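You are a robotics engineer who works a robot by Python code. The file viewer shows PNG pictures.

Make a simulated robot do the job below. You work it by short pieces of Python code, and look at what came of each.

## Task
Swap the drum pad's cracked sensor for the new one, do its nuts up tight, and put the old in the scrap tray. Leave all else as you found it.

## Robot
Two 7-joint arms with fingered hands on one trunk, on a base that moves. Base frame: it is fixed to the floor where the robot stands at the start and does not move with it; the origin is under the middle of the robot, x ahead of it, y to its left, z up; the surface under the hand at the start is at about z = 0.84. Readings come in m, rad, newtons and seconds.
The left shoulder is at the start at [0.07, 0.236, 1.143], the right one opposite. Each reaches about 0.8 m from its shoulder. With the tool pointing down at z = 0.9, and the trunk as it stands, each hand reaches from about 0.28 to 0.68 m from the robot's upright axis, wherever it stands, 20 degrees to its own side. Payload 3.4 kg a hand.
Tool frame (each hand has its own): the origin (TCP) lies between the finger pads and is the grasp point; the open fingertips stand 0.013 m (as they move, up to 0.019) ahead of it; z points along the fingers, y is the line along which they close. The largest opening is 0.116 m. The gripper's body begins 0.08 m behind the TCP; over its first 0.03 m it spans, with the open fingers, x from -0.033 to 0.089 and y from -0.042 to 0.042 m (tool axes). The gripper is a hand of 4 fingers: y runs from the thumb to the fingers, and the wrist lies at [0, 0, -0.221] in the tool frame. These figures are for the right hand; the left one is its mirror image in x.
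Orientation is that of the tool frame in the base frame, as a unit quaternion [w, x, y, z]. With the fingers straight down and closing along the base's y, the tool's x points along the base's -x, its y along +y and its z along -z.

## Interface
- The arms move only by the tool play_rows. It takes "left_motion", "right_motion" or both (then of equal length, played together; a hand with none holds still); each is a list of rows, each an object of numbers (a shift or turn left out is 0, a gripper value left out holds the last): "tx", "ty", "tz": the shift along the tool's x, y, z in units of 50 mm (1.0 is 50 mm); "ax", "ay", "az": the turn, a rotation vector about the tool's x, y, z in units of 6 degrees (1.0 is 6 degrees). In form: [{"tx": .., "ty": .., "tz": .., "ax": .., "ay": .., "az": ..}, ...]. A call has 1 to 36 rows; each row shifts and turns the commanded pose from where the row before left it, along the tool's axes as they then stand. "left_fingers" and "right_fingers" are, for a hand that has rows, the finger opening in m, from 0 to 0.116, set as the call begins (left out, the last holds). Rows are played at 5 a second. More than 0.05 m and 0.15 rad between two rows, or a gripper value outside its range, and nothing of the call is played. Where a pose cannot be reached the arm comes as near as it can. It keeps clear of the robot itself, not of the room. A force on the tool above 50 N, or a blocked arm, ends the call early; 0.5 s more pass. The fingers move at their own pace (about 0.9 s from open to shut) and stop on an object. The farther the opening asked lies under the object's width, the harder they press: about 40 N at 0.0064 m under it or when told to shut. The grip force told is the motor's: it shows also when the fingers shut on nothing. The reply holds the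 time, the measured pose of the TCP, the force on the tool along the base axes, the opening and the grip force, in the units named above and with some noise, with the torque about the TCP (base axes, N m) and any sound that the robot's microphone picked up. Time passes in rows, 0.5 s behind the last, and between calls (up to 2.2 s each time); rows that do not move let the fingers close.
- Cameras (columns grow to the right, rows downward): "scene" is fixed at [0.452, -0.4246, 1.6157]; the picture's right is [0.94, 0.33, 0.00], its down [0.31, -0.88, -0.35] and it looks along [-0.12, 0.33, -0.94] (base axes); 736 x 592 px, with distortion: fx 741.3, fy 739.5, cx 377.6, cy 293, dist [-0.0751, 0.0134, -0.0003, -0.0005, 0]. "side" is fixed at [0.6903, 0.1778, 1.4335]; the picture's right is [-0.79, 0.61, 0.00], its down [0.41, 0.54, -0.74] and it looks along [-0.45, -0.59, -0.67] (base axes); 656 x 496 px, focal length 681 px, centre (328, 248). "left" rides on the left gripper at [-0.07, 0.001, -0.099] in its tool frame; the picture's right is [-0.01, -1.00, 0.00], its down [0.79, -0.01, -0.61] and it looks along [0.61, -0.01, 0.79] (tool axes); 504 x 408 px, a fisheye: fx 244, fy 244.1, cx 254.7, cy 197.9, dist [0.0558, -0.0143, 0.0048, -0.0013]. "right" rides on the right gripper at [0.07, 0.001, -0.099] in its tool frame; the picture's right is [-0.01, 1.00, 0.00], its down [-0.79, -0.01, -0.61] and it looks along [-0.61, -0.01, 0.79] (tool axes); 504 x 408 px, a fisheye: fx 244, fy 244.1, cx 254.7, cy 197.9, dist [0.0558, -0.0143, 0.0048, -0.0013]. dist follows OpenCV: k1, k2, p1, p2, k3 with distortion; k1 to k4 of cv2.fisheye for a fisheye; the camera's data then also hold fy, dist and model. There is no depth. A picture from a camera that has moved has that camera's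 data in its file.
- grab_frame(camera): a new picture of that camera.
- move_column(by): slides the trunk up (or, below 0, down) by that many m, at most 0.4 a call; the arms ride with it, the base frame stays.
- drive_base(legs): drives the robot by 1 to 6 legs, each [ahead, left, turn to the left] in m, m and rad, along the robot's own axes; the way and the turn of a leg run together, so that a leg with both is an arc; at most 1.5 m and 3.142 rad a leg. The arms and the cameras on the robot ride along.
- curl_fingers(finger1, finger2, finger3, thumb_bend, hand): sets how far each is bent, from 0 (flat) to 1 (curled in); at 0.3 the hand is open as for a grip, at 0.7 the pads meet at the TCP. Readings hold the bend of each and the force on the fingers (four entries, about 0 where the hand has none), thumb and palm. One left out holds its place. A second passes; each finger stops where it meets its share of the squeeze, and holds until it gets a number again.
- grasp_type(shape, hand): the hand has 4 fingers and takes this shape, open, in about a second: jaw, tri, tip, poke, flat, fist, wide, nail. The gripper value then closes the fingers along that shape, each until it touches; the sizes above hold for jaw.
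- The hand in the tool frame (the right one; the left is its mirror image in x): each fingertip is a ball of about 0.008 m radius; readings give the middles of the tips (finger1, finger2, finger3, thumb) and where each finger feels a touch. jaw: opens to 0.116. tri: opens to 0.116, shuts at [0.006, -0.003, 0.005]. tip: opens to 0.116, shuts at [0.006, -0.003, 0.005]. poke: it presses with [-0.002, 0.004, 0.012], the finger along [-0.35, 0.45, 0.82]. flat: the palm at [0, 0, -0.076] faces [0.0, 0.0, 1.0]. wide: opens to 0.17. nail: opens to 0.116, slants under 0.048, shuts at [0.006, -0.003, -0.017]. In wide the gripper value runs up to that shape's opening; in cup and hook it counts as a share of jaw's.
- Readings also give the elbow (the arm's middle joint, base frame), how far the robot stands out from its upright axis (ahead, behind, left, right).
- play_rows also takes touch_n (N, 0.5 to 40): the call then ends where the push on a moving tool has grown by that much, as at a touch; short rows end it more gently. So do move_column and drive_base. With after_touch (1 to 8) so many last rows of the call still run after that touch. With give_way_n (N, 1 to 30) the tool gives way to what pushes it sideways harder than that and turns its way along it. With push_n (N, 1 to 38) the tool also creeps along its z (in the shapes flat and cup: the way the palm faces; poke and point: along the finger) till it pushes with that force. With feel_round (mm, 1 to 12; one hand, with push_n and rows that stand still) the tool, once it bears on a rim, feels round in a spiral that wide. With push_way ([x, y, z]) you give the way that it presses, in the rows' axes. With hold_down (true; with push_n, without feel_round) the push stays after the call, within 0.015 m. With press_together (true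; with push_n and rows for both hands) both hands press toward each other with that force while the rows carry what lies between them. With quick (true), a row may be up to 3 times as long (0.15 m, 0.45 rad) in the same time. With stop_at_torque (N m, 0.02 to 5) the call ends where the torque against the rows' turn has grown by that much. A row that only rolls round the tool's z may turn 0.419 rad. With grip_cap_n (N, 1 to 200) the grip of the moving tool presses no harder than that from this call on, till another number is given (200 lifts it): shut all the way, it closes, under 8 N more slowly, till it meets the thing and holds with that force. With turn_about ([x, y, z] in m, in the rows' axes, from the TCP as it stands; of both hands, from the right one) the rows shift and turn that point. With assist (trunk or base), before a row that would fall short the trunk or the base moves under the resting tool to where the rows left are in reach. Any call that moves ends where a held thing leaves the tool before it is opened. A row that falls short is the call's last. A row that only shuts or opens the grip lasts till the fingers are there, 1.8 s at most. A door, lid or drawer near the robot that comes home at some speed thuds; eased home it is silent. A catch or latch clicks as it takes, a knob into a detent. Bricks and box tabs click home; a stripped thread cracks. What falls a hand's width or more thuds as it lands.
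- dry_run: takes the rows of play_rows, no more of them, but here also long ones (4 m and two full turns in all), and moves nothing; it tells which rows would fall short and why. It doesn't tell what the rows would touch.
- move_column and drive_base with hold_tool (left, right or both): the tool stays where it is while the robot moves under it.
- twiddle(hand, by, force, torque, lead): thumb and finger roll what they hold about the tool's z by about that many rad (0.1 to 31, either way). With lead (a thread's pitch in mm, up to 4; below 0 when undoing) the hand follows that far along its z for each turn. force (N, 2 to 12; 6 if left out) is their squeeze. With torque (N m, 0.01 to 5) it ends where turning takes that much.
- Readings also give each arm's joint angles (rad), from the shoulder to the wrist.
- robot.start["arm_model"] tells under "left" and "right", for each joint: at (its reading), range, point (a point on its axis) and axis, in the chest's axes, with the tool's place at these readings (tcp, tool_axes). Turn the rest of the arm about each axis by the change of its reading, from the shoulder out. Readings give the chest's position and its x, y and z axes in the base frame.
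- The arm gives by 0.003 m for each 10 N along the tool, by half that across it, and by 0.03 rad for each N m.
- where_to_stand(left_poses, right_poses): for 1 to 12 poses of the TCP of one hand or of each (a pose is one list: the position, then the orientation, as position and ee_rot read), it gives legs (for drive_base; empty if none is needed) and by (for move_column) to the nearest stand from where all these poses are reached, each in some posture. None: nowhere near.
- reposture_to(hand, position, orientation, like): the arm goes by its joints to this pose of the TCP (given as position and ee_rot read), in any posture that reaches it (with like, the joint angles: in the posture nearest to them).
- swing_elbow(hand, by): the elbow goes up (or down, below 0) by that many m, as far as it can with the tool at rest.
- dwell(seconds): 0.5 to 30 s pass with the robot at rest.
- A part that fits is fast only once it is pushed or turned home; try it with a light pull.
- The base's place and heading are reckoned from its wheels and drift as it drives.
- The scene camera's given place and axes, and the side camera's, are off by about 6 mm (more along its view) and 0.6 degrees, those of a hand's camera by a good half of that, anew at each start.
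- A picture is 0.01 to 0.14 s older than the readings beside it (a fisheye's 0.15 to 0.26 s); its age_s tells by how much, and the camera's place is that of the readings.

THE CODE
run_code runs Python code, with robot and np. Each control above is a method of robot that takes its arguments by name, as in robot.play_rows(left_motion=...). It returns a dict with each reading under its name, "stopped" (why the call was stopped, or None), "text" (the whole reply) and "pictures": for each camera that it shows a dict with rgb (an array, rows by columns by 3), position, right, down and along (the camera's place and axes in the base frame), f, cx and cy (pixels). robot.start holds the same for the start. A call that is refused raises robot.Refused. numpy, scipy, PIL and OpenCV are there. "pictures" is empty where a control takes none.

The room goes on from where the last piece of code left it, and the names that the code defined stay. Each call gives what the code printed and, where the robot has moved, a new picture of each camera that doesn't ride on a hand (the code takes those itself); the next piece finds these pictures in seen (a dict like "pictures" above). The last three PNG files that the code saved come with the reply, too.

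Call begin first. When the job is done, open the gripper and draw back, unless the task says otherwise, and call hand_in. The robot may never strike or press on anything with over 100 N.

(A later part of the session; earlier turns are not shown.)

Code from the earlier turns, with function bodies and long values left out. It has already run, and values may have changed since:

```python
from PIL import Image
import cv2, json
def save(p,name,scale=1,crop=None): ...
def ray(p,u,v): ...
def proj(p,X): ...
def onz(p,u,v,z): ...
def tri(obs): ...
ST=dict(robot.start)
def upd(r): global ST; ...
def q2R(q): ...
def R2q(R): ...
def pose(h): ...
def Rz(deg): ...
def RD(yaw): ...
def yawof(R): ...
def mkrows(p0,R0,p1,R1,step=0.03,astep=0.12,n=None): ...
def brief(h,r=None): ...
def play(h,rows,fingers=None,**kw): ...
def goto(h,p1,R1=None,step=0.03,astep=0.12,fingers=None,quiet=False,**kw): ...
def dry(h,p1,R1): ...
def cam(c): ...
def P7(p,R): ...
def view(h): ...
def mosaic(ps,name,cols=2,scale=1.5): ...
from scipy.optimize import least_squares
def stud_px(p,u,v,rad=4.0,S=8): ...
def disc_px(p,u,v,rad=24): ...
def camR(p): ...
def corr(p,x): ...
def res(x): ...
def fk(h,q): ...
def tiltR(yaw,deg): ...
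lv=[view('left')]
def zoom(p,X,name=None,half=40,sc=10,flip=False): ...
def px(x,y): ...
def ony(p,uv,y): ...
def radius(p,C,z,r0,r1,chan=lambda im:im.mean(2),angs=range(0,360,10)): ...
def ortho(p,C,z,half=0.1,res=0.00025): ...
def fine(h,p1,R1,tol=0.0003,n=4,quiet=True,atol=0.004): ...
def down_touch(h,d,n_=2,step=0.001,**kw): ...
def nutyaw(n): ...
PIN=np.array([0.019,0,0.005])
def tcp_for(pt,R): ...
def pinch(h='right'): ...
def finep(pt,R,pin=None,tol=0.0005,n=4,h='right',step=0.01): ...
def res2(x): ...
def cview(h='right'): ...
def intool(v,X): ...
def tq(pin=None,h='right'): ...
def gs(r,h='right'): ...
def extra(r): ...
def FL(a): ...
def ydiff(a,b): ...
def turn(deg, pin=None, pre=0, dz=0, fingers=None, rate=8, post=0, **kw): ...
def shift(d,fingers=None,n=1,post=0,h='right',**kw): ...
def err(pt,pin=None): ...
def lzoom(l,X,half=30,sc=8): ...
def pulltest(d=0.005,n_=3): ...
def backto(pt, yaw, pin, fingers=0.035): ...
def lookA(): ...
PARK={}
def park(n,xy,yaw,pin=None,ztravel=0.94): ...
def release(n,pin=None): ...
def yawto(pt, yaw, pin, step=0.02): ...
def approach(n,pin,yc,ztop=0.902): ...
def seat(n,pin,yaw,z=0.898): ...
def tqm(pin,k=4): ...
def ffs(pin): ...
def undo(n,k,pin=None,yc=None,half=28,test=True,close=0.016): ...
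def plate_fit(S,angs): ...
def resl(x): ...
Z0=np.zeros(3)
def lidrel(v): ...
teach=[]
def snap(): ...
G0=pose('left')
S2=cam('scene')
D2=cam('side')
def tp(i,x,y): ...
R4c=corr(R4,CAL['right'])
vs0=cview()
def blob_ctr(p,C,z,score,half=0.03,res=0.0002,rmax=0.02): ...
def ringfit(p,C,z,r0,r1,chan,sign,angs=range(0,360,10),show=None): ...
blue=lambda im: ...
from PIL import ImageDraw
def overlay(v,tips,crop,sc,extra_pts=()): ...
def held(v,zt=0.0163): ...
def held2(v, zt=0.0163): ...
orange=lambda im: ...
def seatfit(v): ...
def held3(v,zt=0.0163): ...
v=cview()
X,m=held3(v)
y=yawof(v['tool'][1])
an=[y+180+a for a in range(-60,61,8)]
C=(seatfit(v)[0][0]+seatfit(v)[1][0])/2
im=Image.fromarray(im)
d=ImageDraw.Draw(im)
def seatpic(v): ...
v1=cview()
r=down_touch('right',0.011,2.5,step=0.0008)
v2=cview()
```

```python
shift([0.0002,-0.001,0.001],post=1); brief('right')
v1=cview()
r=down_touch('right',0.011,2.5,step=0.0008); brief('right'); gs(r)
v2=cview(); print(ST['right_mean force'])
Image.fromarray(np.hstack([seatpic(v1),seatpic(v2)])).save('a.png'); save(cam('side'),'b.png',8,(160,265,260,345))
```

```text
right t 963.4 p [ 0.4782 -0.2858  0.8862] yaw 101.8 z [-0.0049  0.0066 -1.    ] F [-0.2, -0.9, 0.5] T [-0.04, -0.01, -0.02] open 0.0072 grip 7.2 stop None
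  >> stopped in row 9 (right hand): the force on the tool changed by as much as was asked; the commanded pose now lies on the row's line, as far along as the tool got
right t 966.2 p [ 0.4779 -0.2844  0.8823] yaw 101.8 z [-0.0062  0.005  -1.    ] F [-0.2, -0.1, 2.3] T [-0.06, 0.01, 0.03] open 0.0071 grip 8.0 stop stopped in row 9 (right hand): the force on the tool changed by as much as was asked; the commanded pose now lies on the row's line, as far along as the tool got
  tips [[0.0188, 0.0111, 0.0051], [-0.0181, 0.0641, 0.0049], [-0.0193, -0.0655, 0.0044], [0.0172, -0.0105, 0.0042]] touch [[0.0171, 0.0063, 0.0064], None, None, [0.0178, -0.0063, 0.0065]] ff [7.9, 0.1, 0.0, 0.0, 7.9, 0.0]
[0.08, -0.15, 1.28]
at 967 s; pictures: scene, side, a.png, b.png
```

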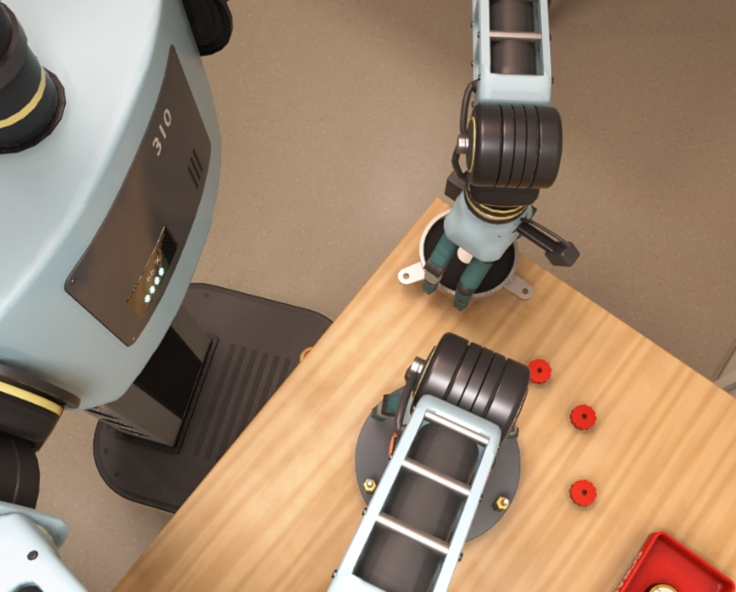

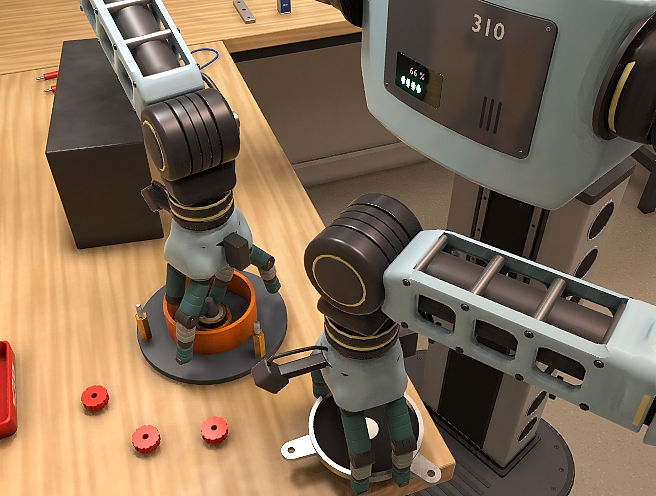

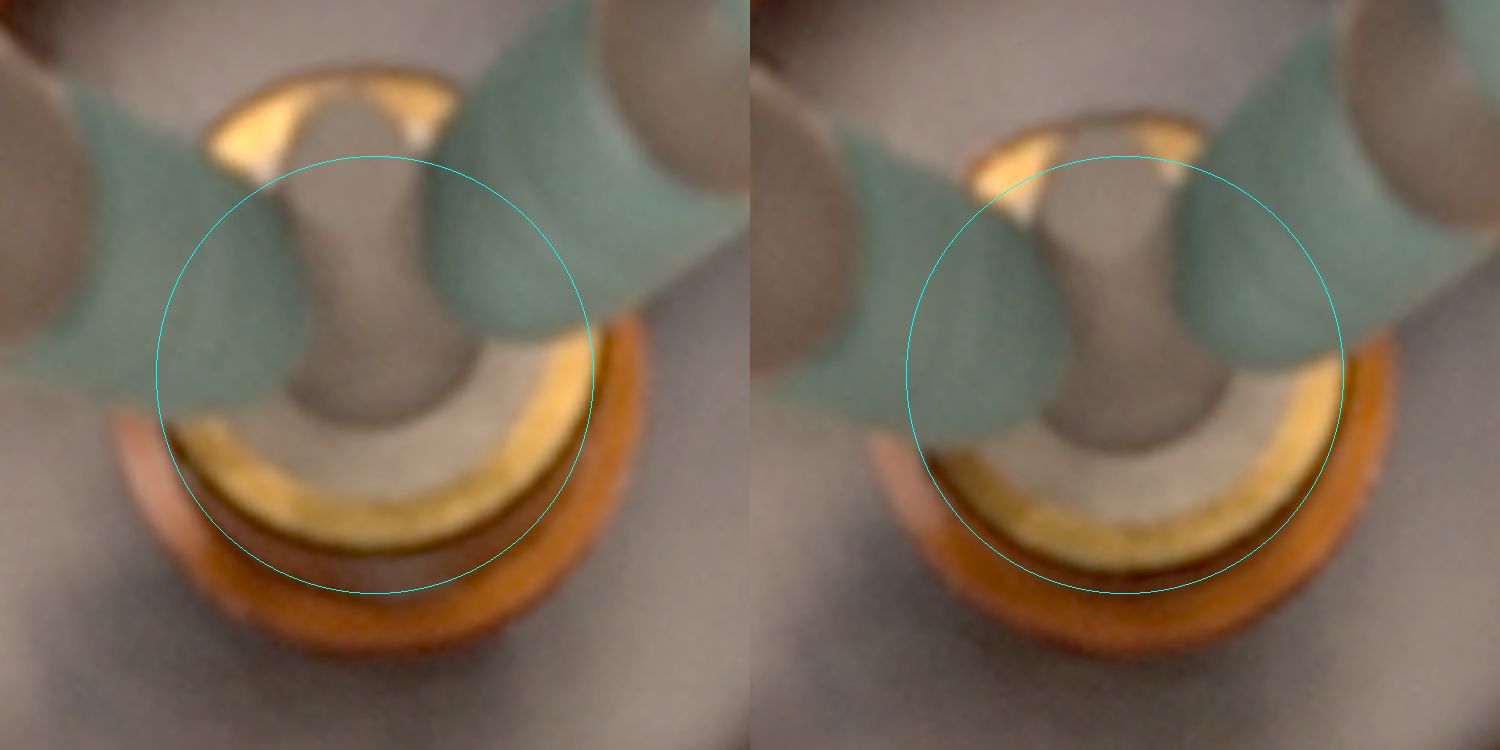

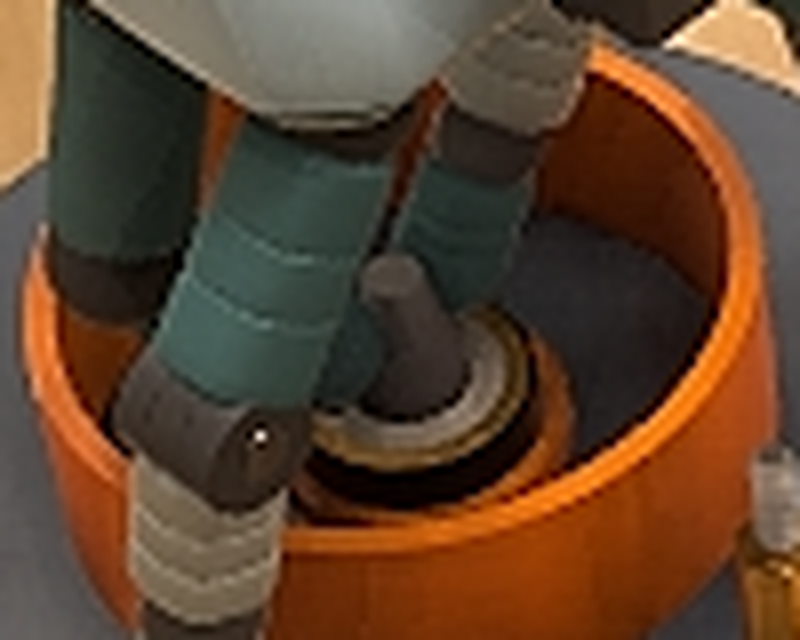

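```python
for i in range(2):
    r=upd(robot.curl_fingers(finger1=0.61,thumb_bend=0.61,hand='right')); extra(r); gs(r)
v3=cview()
shift([0,0,0.03],n=6); shift([0,0,0.045],n=3)
r=upd(robot.grasp_type(shape='tip',hand='right'))
nv=[cview()]
goto('right',[0.60,-0.38,1.0],RD(135),quiet=True)
S3=cam('scene'); D3=cam('side')
def cr(p,box,sc): return np.array(Image.fromarray(p['rgb']).crop(box).resize(((box[2]-box[0])*sc,(box[3]-box[1])*sc),Image.BICUBIC))
Image.fromarray(np.vstack([np.hstack([cr(S2,(410,430,470,490),10),cr(S3,(410,430,470,490),10)]),np.hstack([cr(D2,(182,282,242,342),10),cr(D3,(182,282,242,342),10)])])).save('a.png')
Image.fromarray(np.hstack([seatpic(vs0),seatpic(v3)])).save('b.png')
```

```text
tips [[0.0185, 0.0189, 0.0054], [-0.0194, 0.0651, 0.0046], [-0.0193, -0.0655, 0.0044], [0.0177, -0.0198, 0.0048]] touch None ff [0.0, 0.0, 0.0, 0.0, 0.1, 0.0]
  tips [[0.0196, 0.0211, 0.0056], [-0.0194, 0.0651, 0.0046], [-0.0193, -0.0655, 0.0044], [0.0177, -0.0198, 0.0048]] touch None ff [0.1, 0.0, 0.0, 0.1, 0.0, 0.0]
at 975 s; pictures: scene, side, a.png, b.png
```

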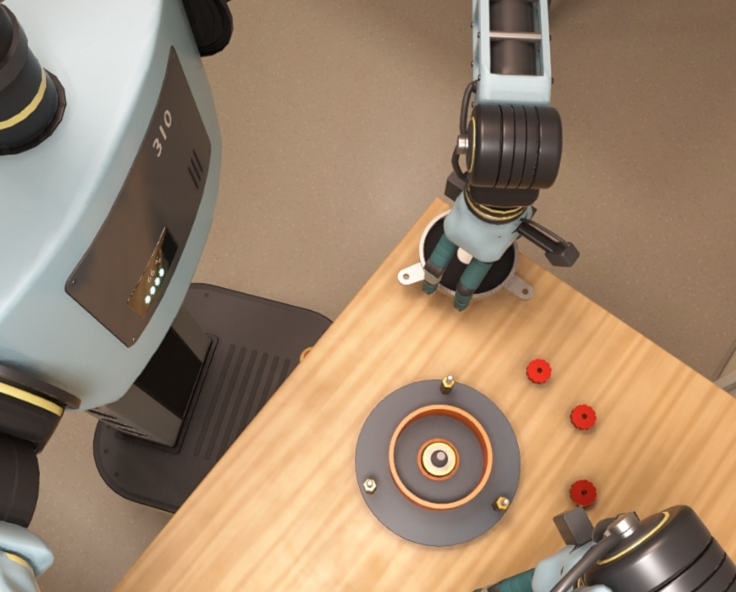

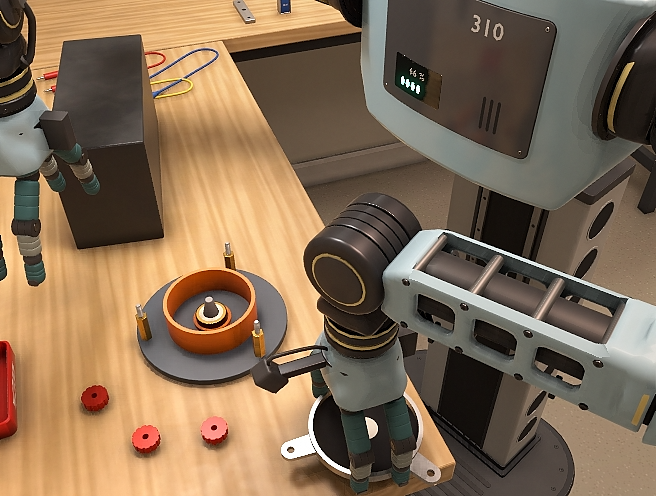

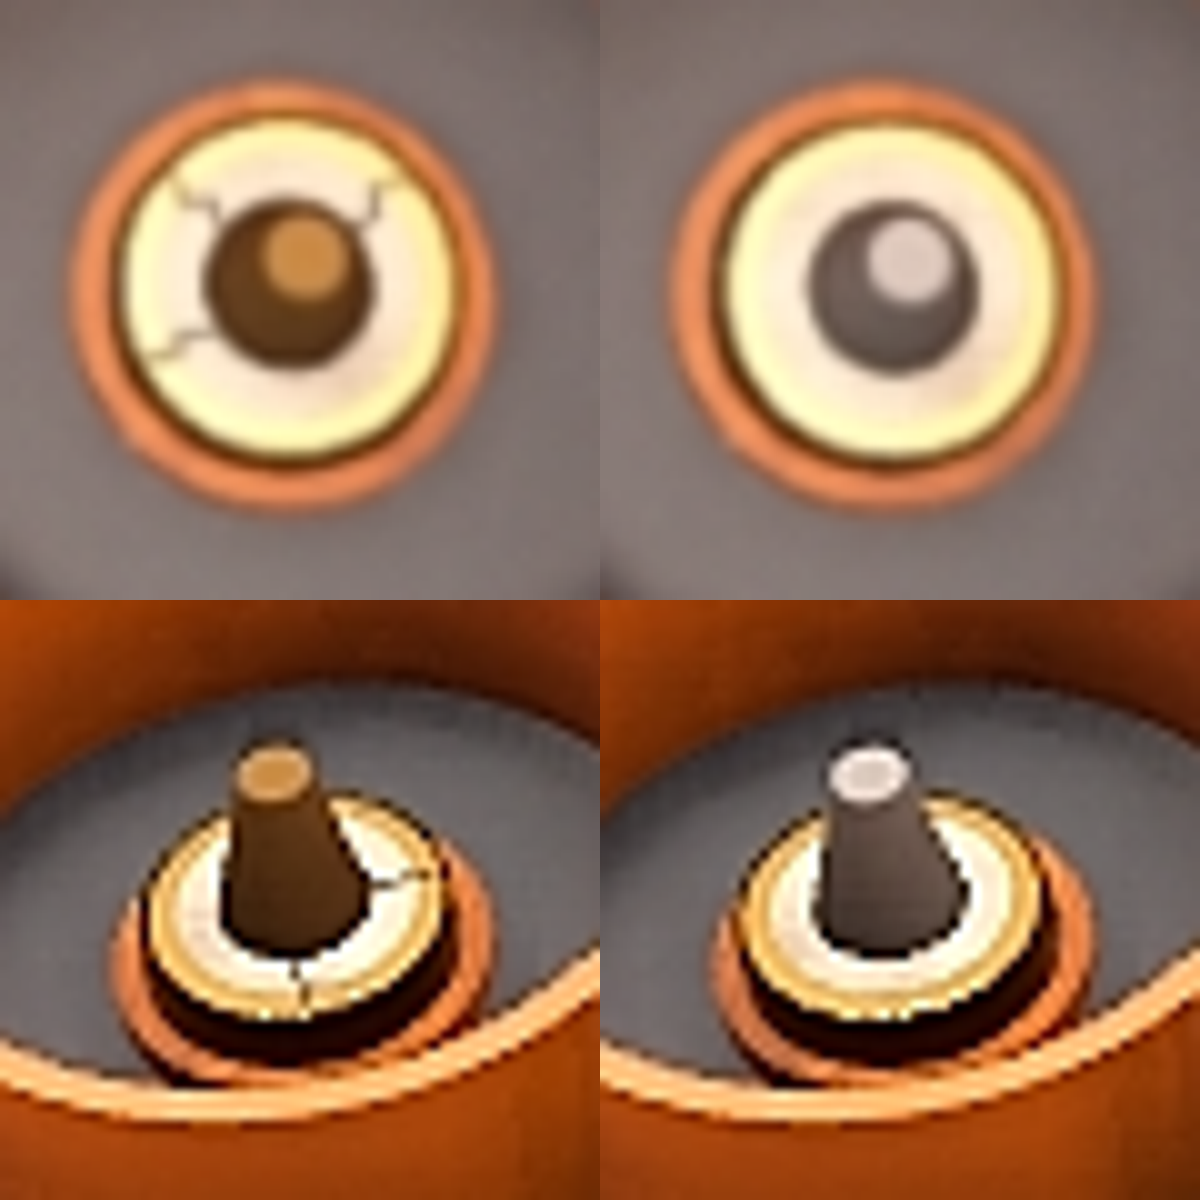

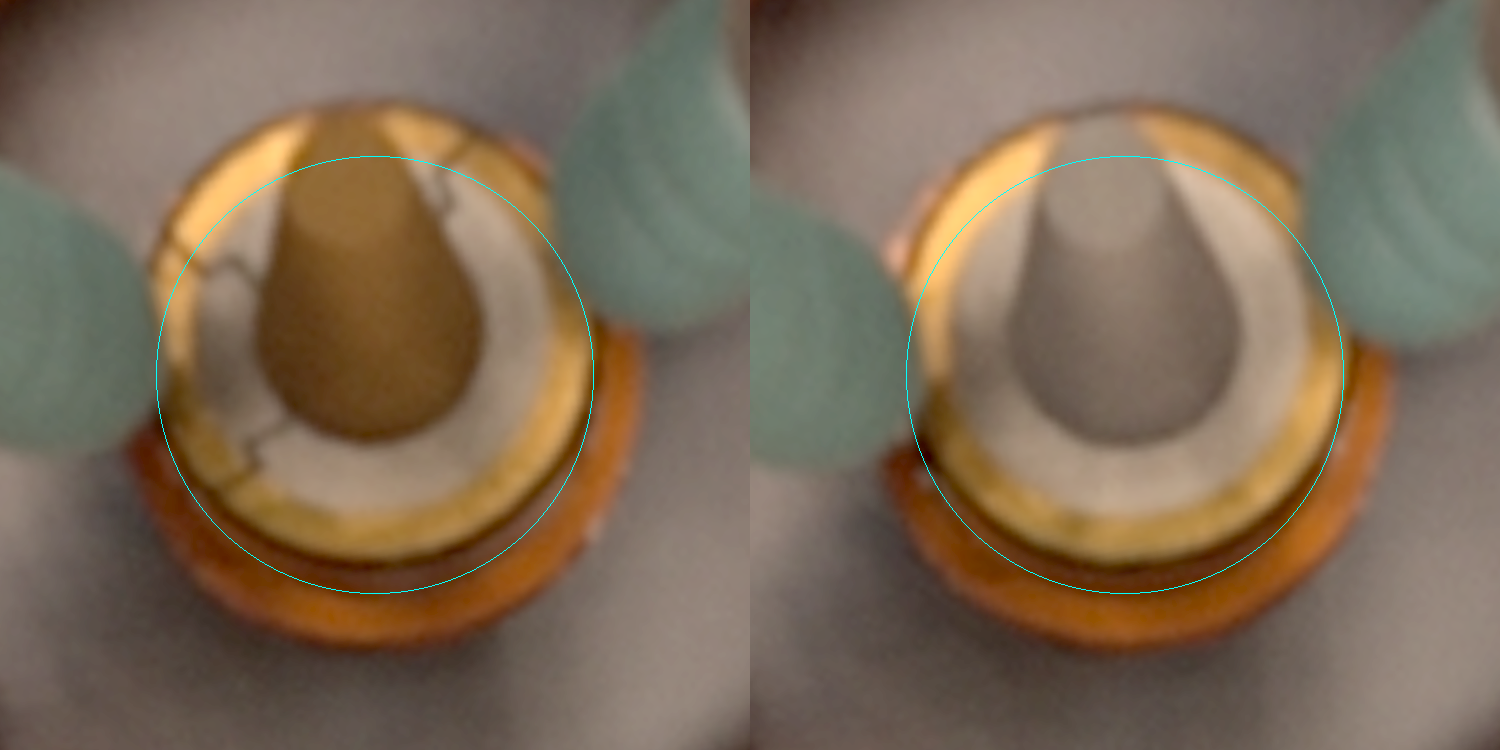

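```python
goto('right',[0.66,-0.47,1.0],RD(135),quiet=True)
S3=cam('scene'); D3=cam('side')
p5,R5=teach[5]['pose']
goto('left',[0.45,-0.085,0.945],R5,step=0.012,quiet=True)
r=goto('left',[p5[0],p5[1],0.945],R5,step=0.015); gs(r,'left')
goto('left',p5+[0,0,0.006],R5,step=0.005,quiet=True)
print(finep(p5+[0,0,0.001],R5,Z0,h='left',tol=0.0007,n=3,step=0.003)); brief('left')
snap(); t=teach[-1]
def cmp(ts):
    rows=[]
    for t in ts:
        rows.append(np.hstack([cr(t['l'],(225,25,275,75),8),cr(t['scene'],(487,482,527,522),10),cr(t['scene'],(350,464,390,504),10),cr(t['side'],(118,282,158,322),10),cr(t['side'],(238,298,278,338),10)]))
    return np.vstack(rows)
Image.fromarray(cmp([teach[3],teach[5],t,dict(l=t['l'],scene=S3,side=D3)])).save('a.png')
```

```text
left t 982.2 p [ 0.4889 -0.3058  0.9441] yaw -17.9 z [-0.0118  0.0019 -0.9999] F [-0.1, -0.1, -0.9] T [0.02, -0.01, 0.01] open 0.0997 grip 12.6 stop None
  tips [[-0.0182, 0.0516, 0.0064], [0.0191, 0.0566, 0.005], [0.0186, -0.0579, 0.0047], [-0.0179, -0.0525, 0.0053]] touch [[-0.016, 0.047, 0.005], [0.0178, 0.053, 0.004], [0.018, -0.0521, 0.0043], [-0.0162, -0.0465, 0.0048]] ff [8.1, 12.3, 12.6, 0.1, 7.4, 0.0]
[0.3 0.2 0.3]
left t 986.2 p [ 0.4891 -0.3047  0.9166] yaw -17.9 z [-0.0099  0.0016 -1.    ] F [0.0, -0.2, -0.5] T [-0.02, -0.03, 0.04] open 0.0973 grip 12.3 stop None
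at 987 s; pictures: scene, side, a.png
```

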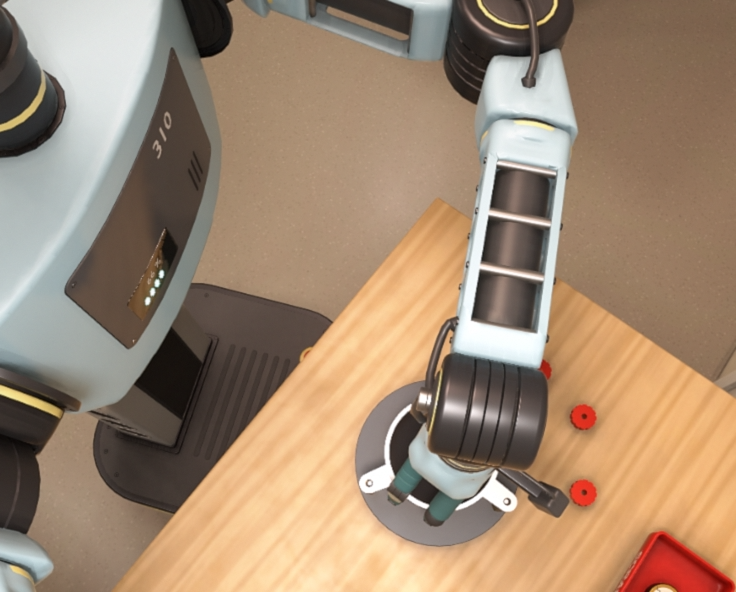

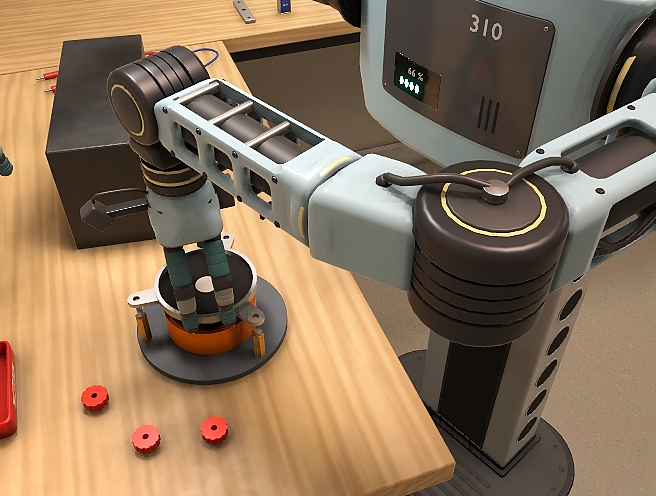

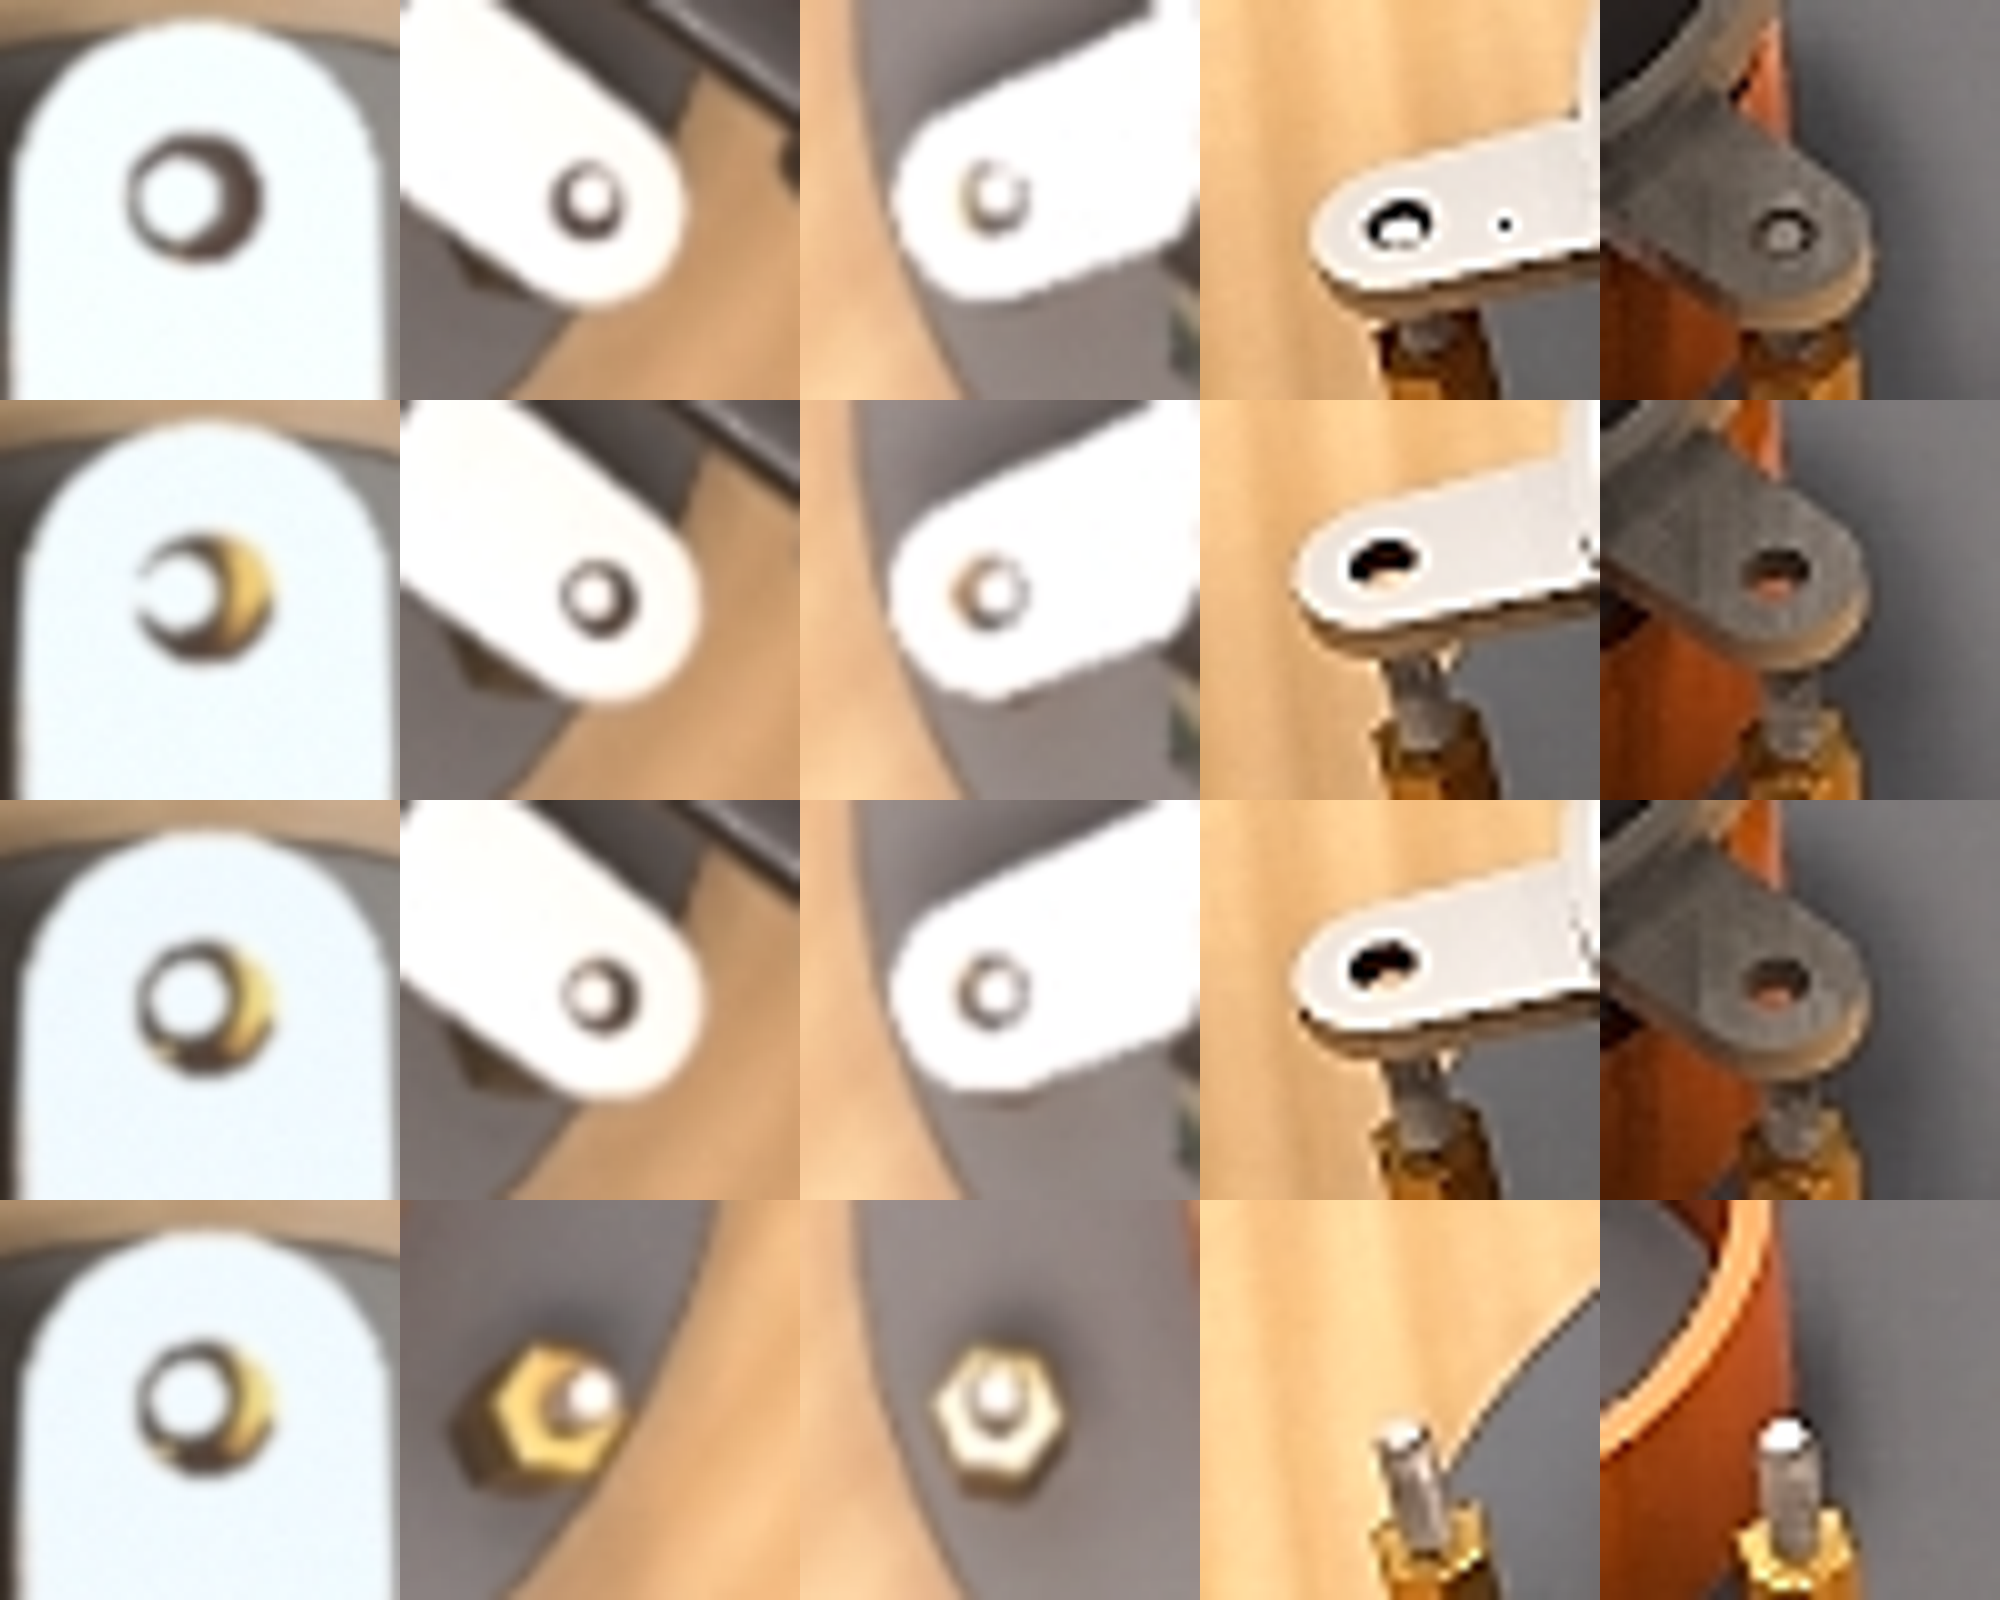

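```python
p0,R0=pose('left'); r=play('left',mkrows(p0,R0,p0+np.array([0.0001,0.0005,-0.009]),R0,n=9),touch_n=3); brief('left'); snap()
if not r['stopped']:
    p0,R0=pose('left'); r=play('left',mkrows(p0,R0,p0+np.array([0,0,-0.017]),R0,n=17),touch_n=4); brief('left'); snap()
print(G0[0]); gs(r,'left')
Image.fromarray(cmp([teach[0],teach[-2],teach[-1]])).save('a.png')
```

```text
left t 989.1 p [ 0.4883 -0.3044  0.9068] yaw -17.9 z [-0.0099  0.0016 -1.    ] F [1.1, -0.3, -0.7] T [-0.02, -0.01, 0.01] open 0.0973 grip 12.0 stop None
  >> stopped in row 16 (left hand): the force on the tool changed by as much as was asked; the commanded pose now lies on the row's line, as far along as the tool got
left t 993.2 p [ 0.4889 -0.3035  0.8959] yaw -17.9 z [-0.0115  0.0038 -0.9999] F [1.9, 0.1, 1.3] T [0.08, 0.06, 0.01] open 0.0976 grip 11.9 stop stopped in row 16 (left hand): the force on the tool changed by as much as was asked; the commanded pose now lies on the row's line, as far along as the tool got
[ 0.4878 -0.3045  0.8952]
  tips [[-0.0182, 0.0516, 0.0064], [0.0192, 0.0581, 0.0045], [0.0195, -0.0573, 0.0052], [-0.0172, -0.0521, 0.0062]] touch [[-0.0162, 0.0467, 0.0033], [0.0177, 0.0521, 0.0045], [0.0179, -0.0517, 0.0043], [-0.0161, -0.0473, 0.0037]] ff [8.2, 11.5, 12.0, 0.1, 7.6, 0.0]
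at 994 s; pictures: scene, side, a.png
```

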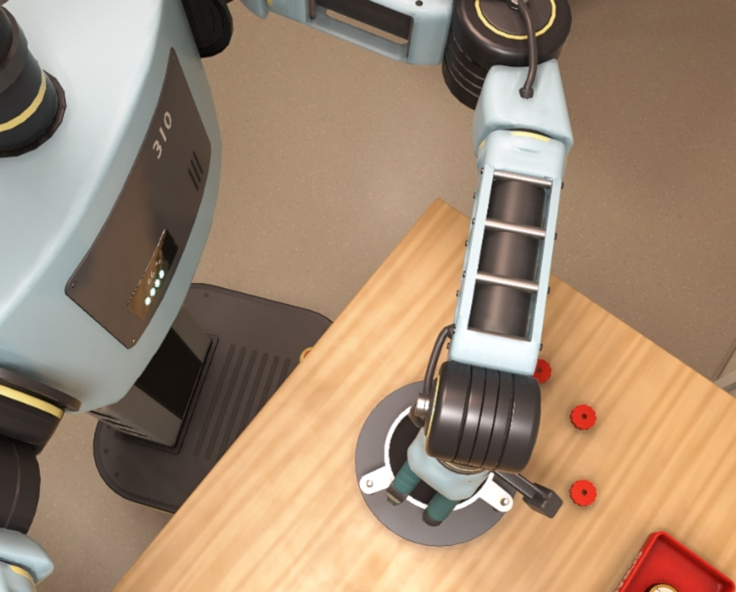

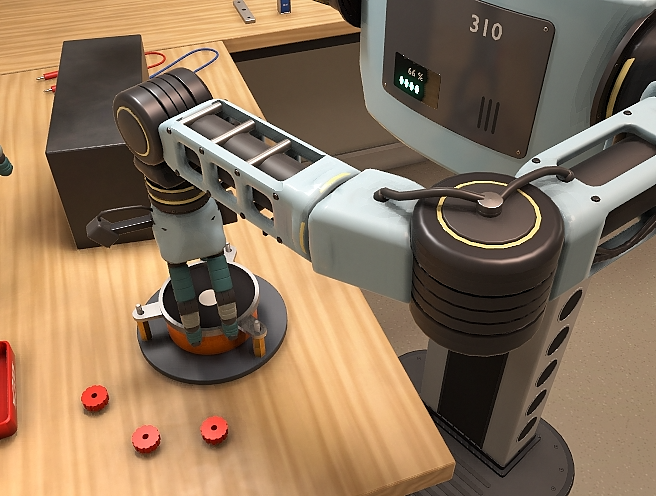

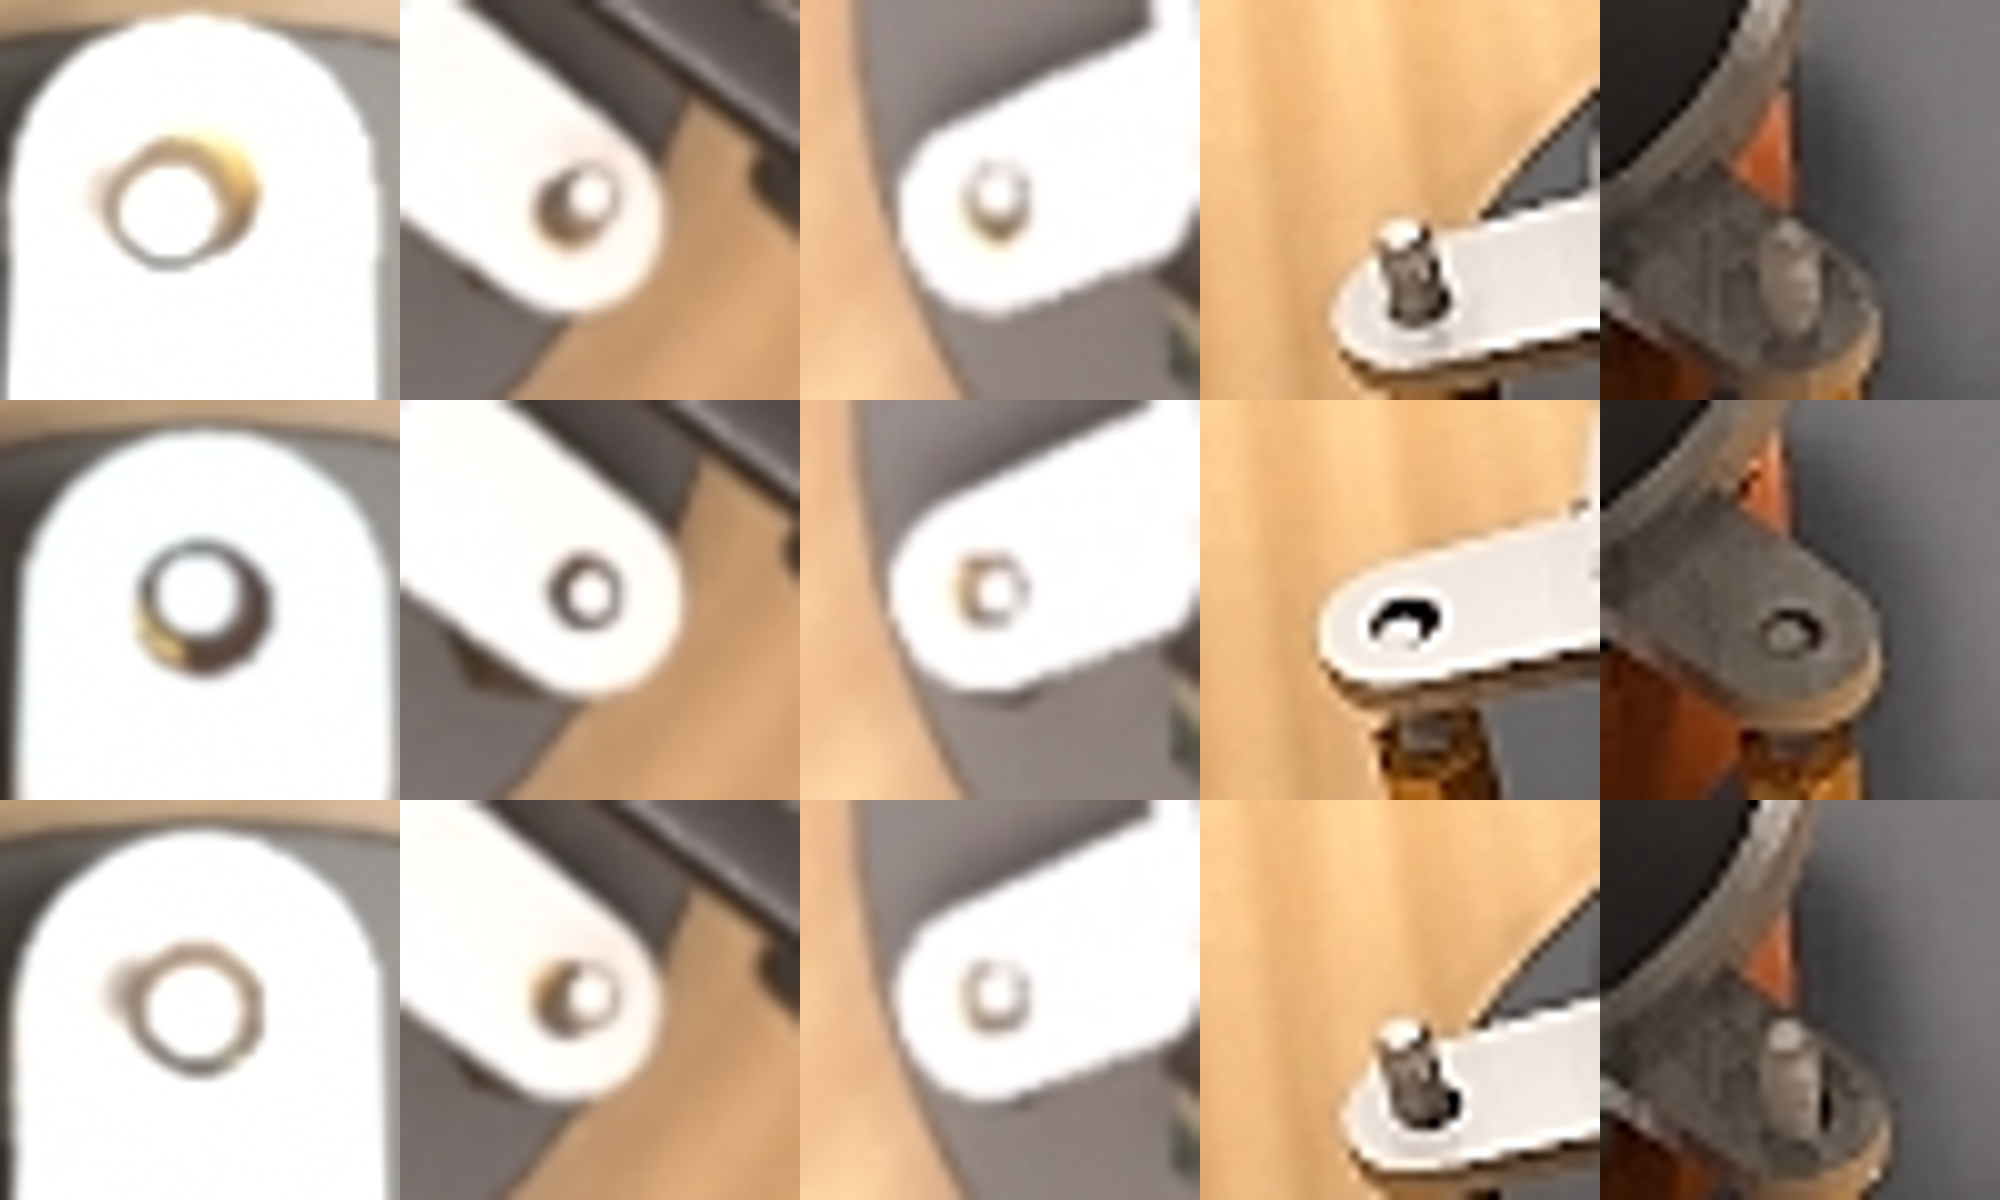

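```python
r=play('left',[{}]*4,fingers=0.122); gs(r,'left')
shift([0,0,0.03],n=6,h='left'); shift([0,0,0.04],n=3,h='left')
r=upd(robot.grasp_type(shape='jaw',hand='left'))
goto('left',[0.46,-0.12,0.98],RD(60),quiet=True)
goto('left',[0.467,-0.15,0.93],tiltR(90,45),quiet=True)
goto('left',[0.467,-0.205,0.90],tiltR(90,45),step=0.01)
l=view('left')
a=Image.fromarray(l['rgb']).crop((150,140,370,240)).resize((1320,600),Image.BICUBIC).rotate(180)
b=Image.fromarray(lv[1]['rgb']).crop((150,140,370,240)).resize((1320,600),Image.BICUBIC).rotate(180)
Image.fromarray(np.vstack([np.array(b),np.array(a)])).save('a.png')
goto('left',[0.467,-0.15,0.91],tiltR(90,45),quiet=True)
goto('left',[0.46,0.0,0.92],tiltR(90,45))
```

```text
tips [[-0.0186, 0.0694, 0.003], [0.0182, 0.069, 0.0037], [0.02, -0.0688, 0.003], [-0.019, -0.0693, 0.0031]] touch None ff [0.0, 0.0, 0.0, 0.1, 0.0, 0.1]
left t 1007.5 p [ 0.4674 -0.2047  0.899 ] yaw 90.1 z [ 0.0026 -0.7081 -0.7061] F [-0.2, 0.2, 0.2] T [0.0, 0.02, -0.01] open 0.1157 grip 0.0 stop None
left t 1010.7 p [ 0.46   -0.0014  0.9221] yaw 89.9 z [-0.0011 -0.7036 -0.7106] F [0.2, 0.5, 0.6] T [-0.03, 0.0, -0.01] open 0.1157 grip 0.0 stop None
at 1011 s; pictures: scene, side, a.png
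```

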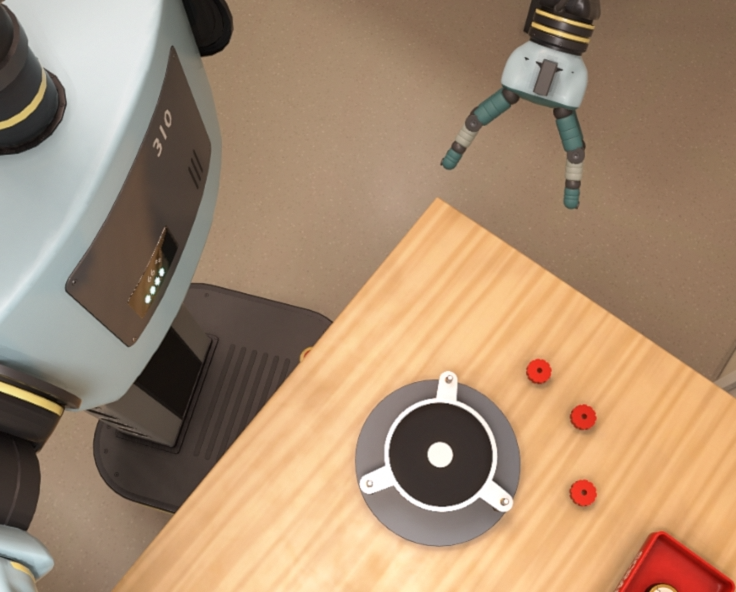

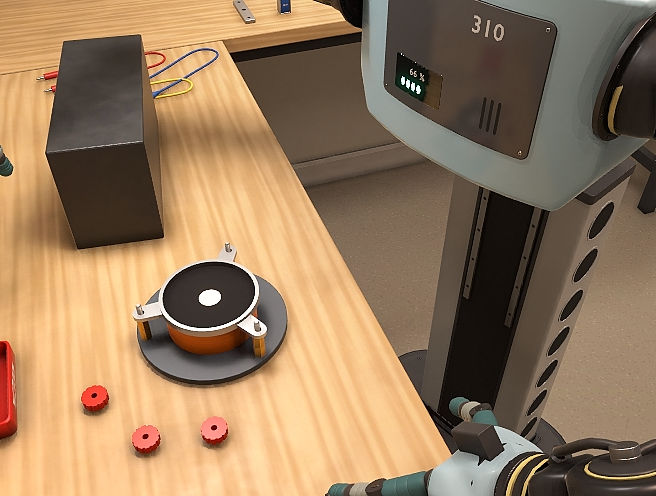

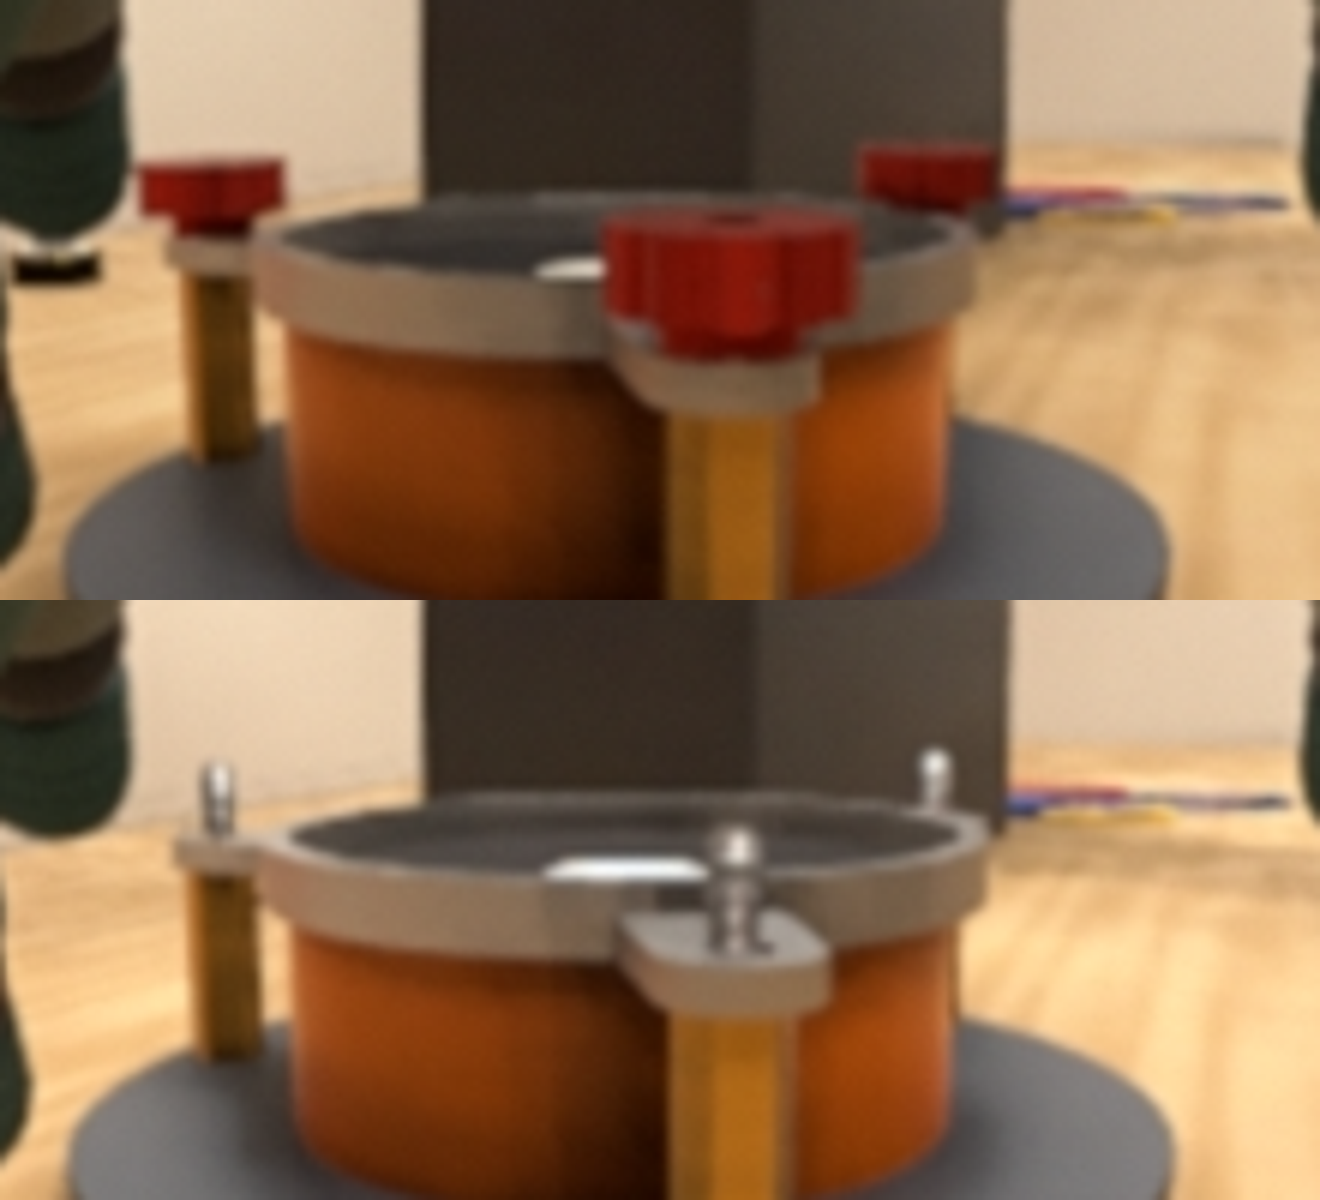

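```python
def redness(im): return (im[...,0]-1.6*im[...,1])/(im[...,0]+im[...,1]+im[...,2]+20)*100
def nutfit(v,X,spans=80,R_=0.0128,near=False):
    # far arc of the top face (or near arc of the lower edge), fixed radius
    X=np.array(X,float); w=X[:2]-v['position'][:2]; y=np.degrees(np.arctan2(w[1],w[0]))+(180 if near else 0)
    an=[y+a for a in np.arange(-spans,spans+0.1,2.5)]
    for it in range(4):
        rs,pr=radius(v,X,X[2],0.009,0.017,redness,an); g=-np.gradient(cv2.GaussianBlur(pr,(9,1),2),axis=1); r_=rs[g[:,2:-2].argmax(1)+2]
        a=np.radians(an); A=np.c_[np.cos(a),np.sin(a)]; s=least_squares(lambda x:A@x+R_-r_,[0,0],loss='soft_l1',f_scale=0.0004,x_scale=0.001); X[:2]+=s.x
    return X,float(np.median(abs(s.fun))),float(np.median(r_))
def nutpic(v,X,half=0.025,res=0.00008,marks=()):
    im=ortho(v,X,X[2],half,res).astype(float); im=Image.fromarray(np.clip((im/255)**0.7*255*1.1,0,255).astype(np.uint8)); d=ImageDraw.Draw(im); c=half/res
    for r_ in (0.013,0.003): k=r_/res; d.ellipse((c-k,c-k,c+k,c+k),outline=(0,255,255))
    return np.array(im)
# check the fit on the early picture of the seated nut
for w,X in ((PARK['A']['v'],np.r_[PARK['A']['c'][:2],0.854]),(PARK['C']['v'],np.r_[PARK['C']['c'][:2],0.854]),(PARK['B']['v'],np.r_[PARK['B']['c'][:2],0.854])):
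    a=nutfit(w,X); b=nutfit(w,a[0]-[0,0,0.010],50,near=True); print(a,b,intool(w,a[0]))
    PARK[[k for k in PARK if PARK[k]['v'] is w][0]]['X']=a[0]
def PC(pin): return np.array([pin[0]-0.0004,-0.0008,0.005])
def pick(n,pin,yaw,zp=0.8497):
    X=PARK[n]['X'].copy(); R=RD(yaw)
    play('right',[{}]*3,fingers=0.038)
    yawto(np.r_[X[:2],0.95],yaw,pin)
    goto('right',np.r_[X[:2],0.872]-R@pin,R,step=0.015,quiet=True)
    v=cview(); X=nutfit(v,X)[0]; print('seen',X)
    finep(np.r_[X[:2],0.866],R,PC(pin),tol=0.001,n=2)
    p0,R0=pose('right'); r=play('right',mkrows(p0,R0,np.r_[X[:2],zp+0.0015]-R@PC(pin),R,0.002),touch_n=3)
    for i in range(6):
        v=cview(); X=nutfit(v,X)[0]; d=intool(v,np.r_[X[:2],zp])-PC(pin); print('off',d*1000,ST['right_mean force'])
        if abs(d[0])<0.0006 and abs(d[1])<0.0012 and abs(d[2])<0.0009: break
        shift(pose('right')[1]@d*0.7,post=1)
    return v,X
v,X=pick('C',PIN,130)
Image.fromarray(nutpic(v,X)).save('a.png')
```

```text
(array([ 0.6101, -0.2101,  0.854 ]), 0.00021205015201786713, 0.01280000000000001) (array([ 0.6095, -0.2092,  0.844 ]), 0.0003724155559521724, 0.01300000000000001) [0.0201 0.0014 0.0006]
(array([ 0.5524, -0.1783,  0.854 ]), 0.00020001600234044285, 0.01280000000000001) (array([ 0.5515, -0.1771,  0.844 ]), 0.0004444838619992626, 0.01300000000000001) [ 0.0242  0.0014 -0.0009]
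(array([ 0.6307, -0.2851,  0.854 ]), 0.00020585993450608457, 0.01280000000000001) (array([ 0.6294, -0.2858,  0.844 ]), 0.00019856900599490857, 0.01280000000000001) [-0.0185  0.0016 -0.0001]
seen [ 0.5517 -0.1788  0.854 ]
off [ 0.3452 -1.8425  1.2366] [0.24, 0.03, -0.37]
off [2.0051 0.7586 0.0374] [0.12, -0.17, -0.09]
off [-2.5971 -0.0918  0.8298] [0.62, 0.06, -0.49]
off [ 1.5869 -0.234   0.5375] [-0.01, -0.23, -0.01]
off [ 0.6764 -1.6237 -0.963 ] [0.15, -0.24, 0.18]
off [1.5406 2.6412 0.535 ] [0.08, -0.03, -0.01]
at 1030 s; pictures: scene, side, a.png
```

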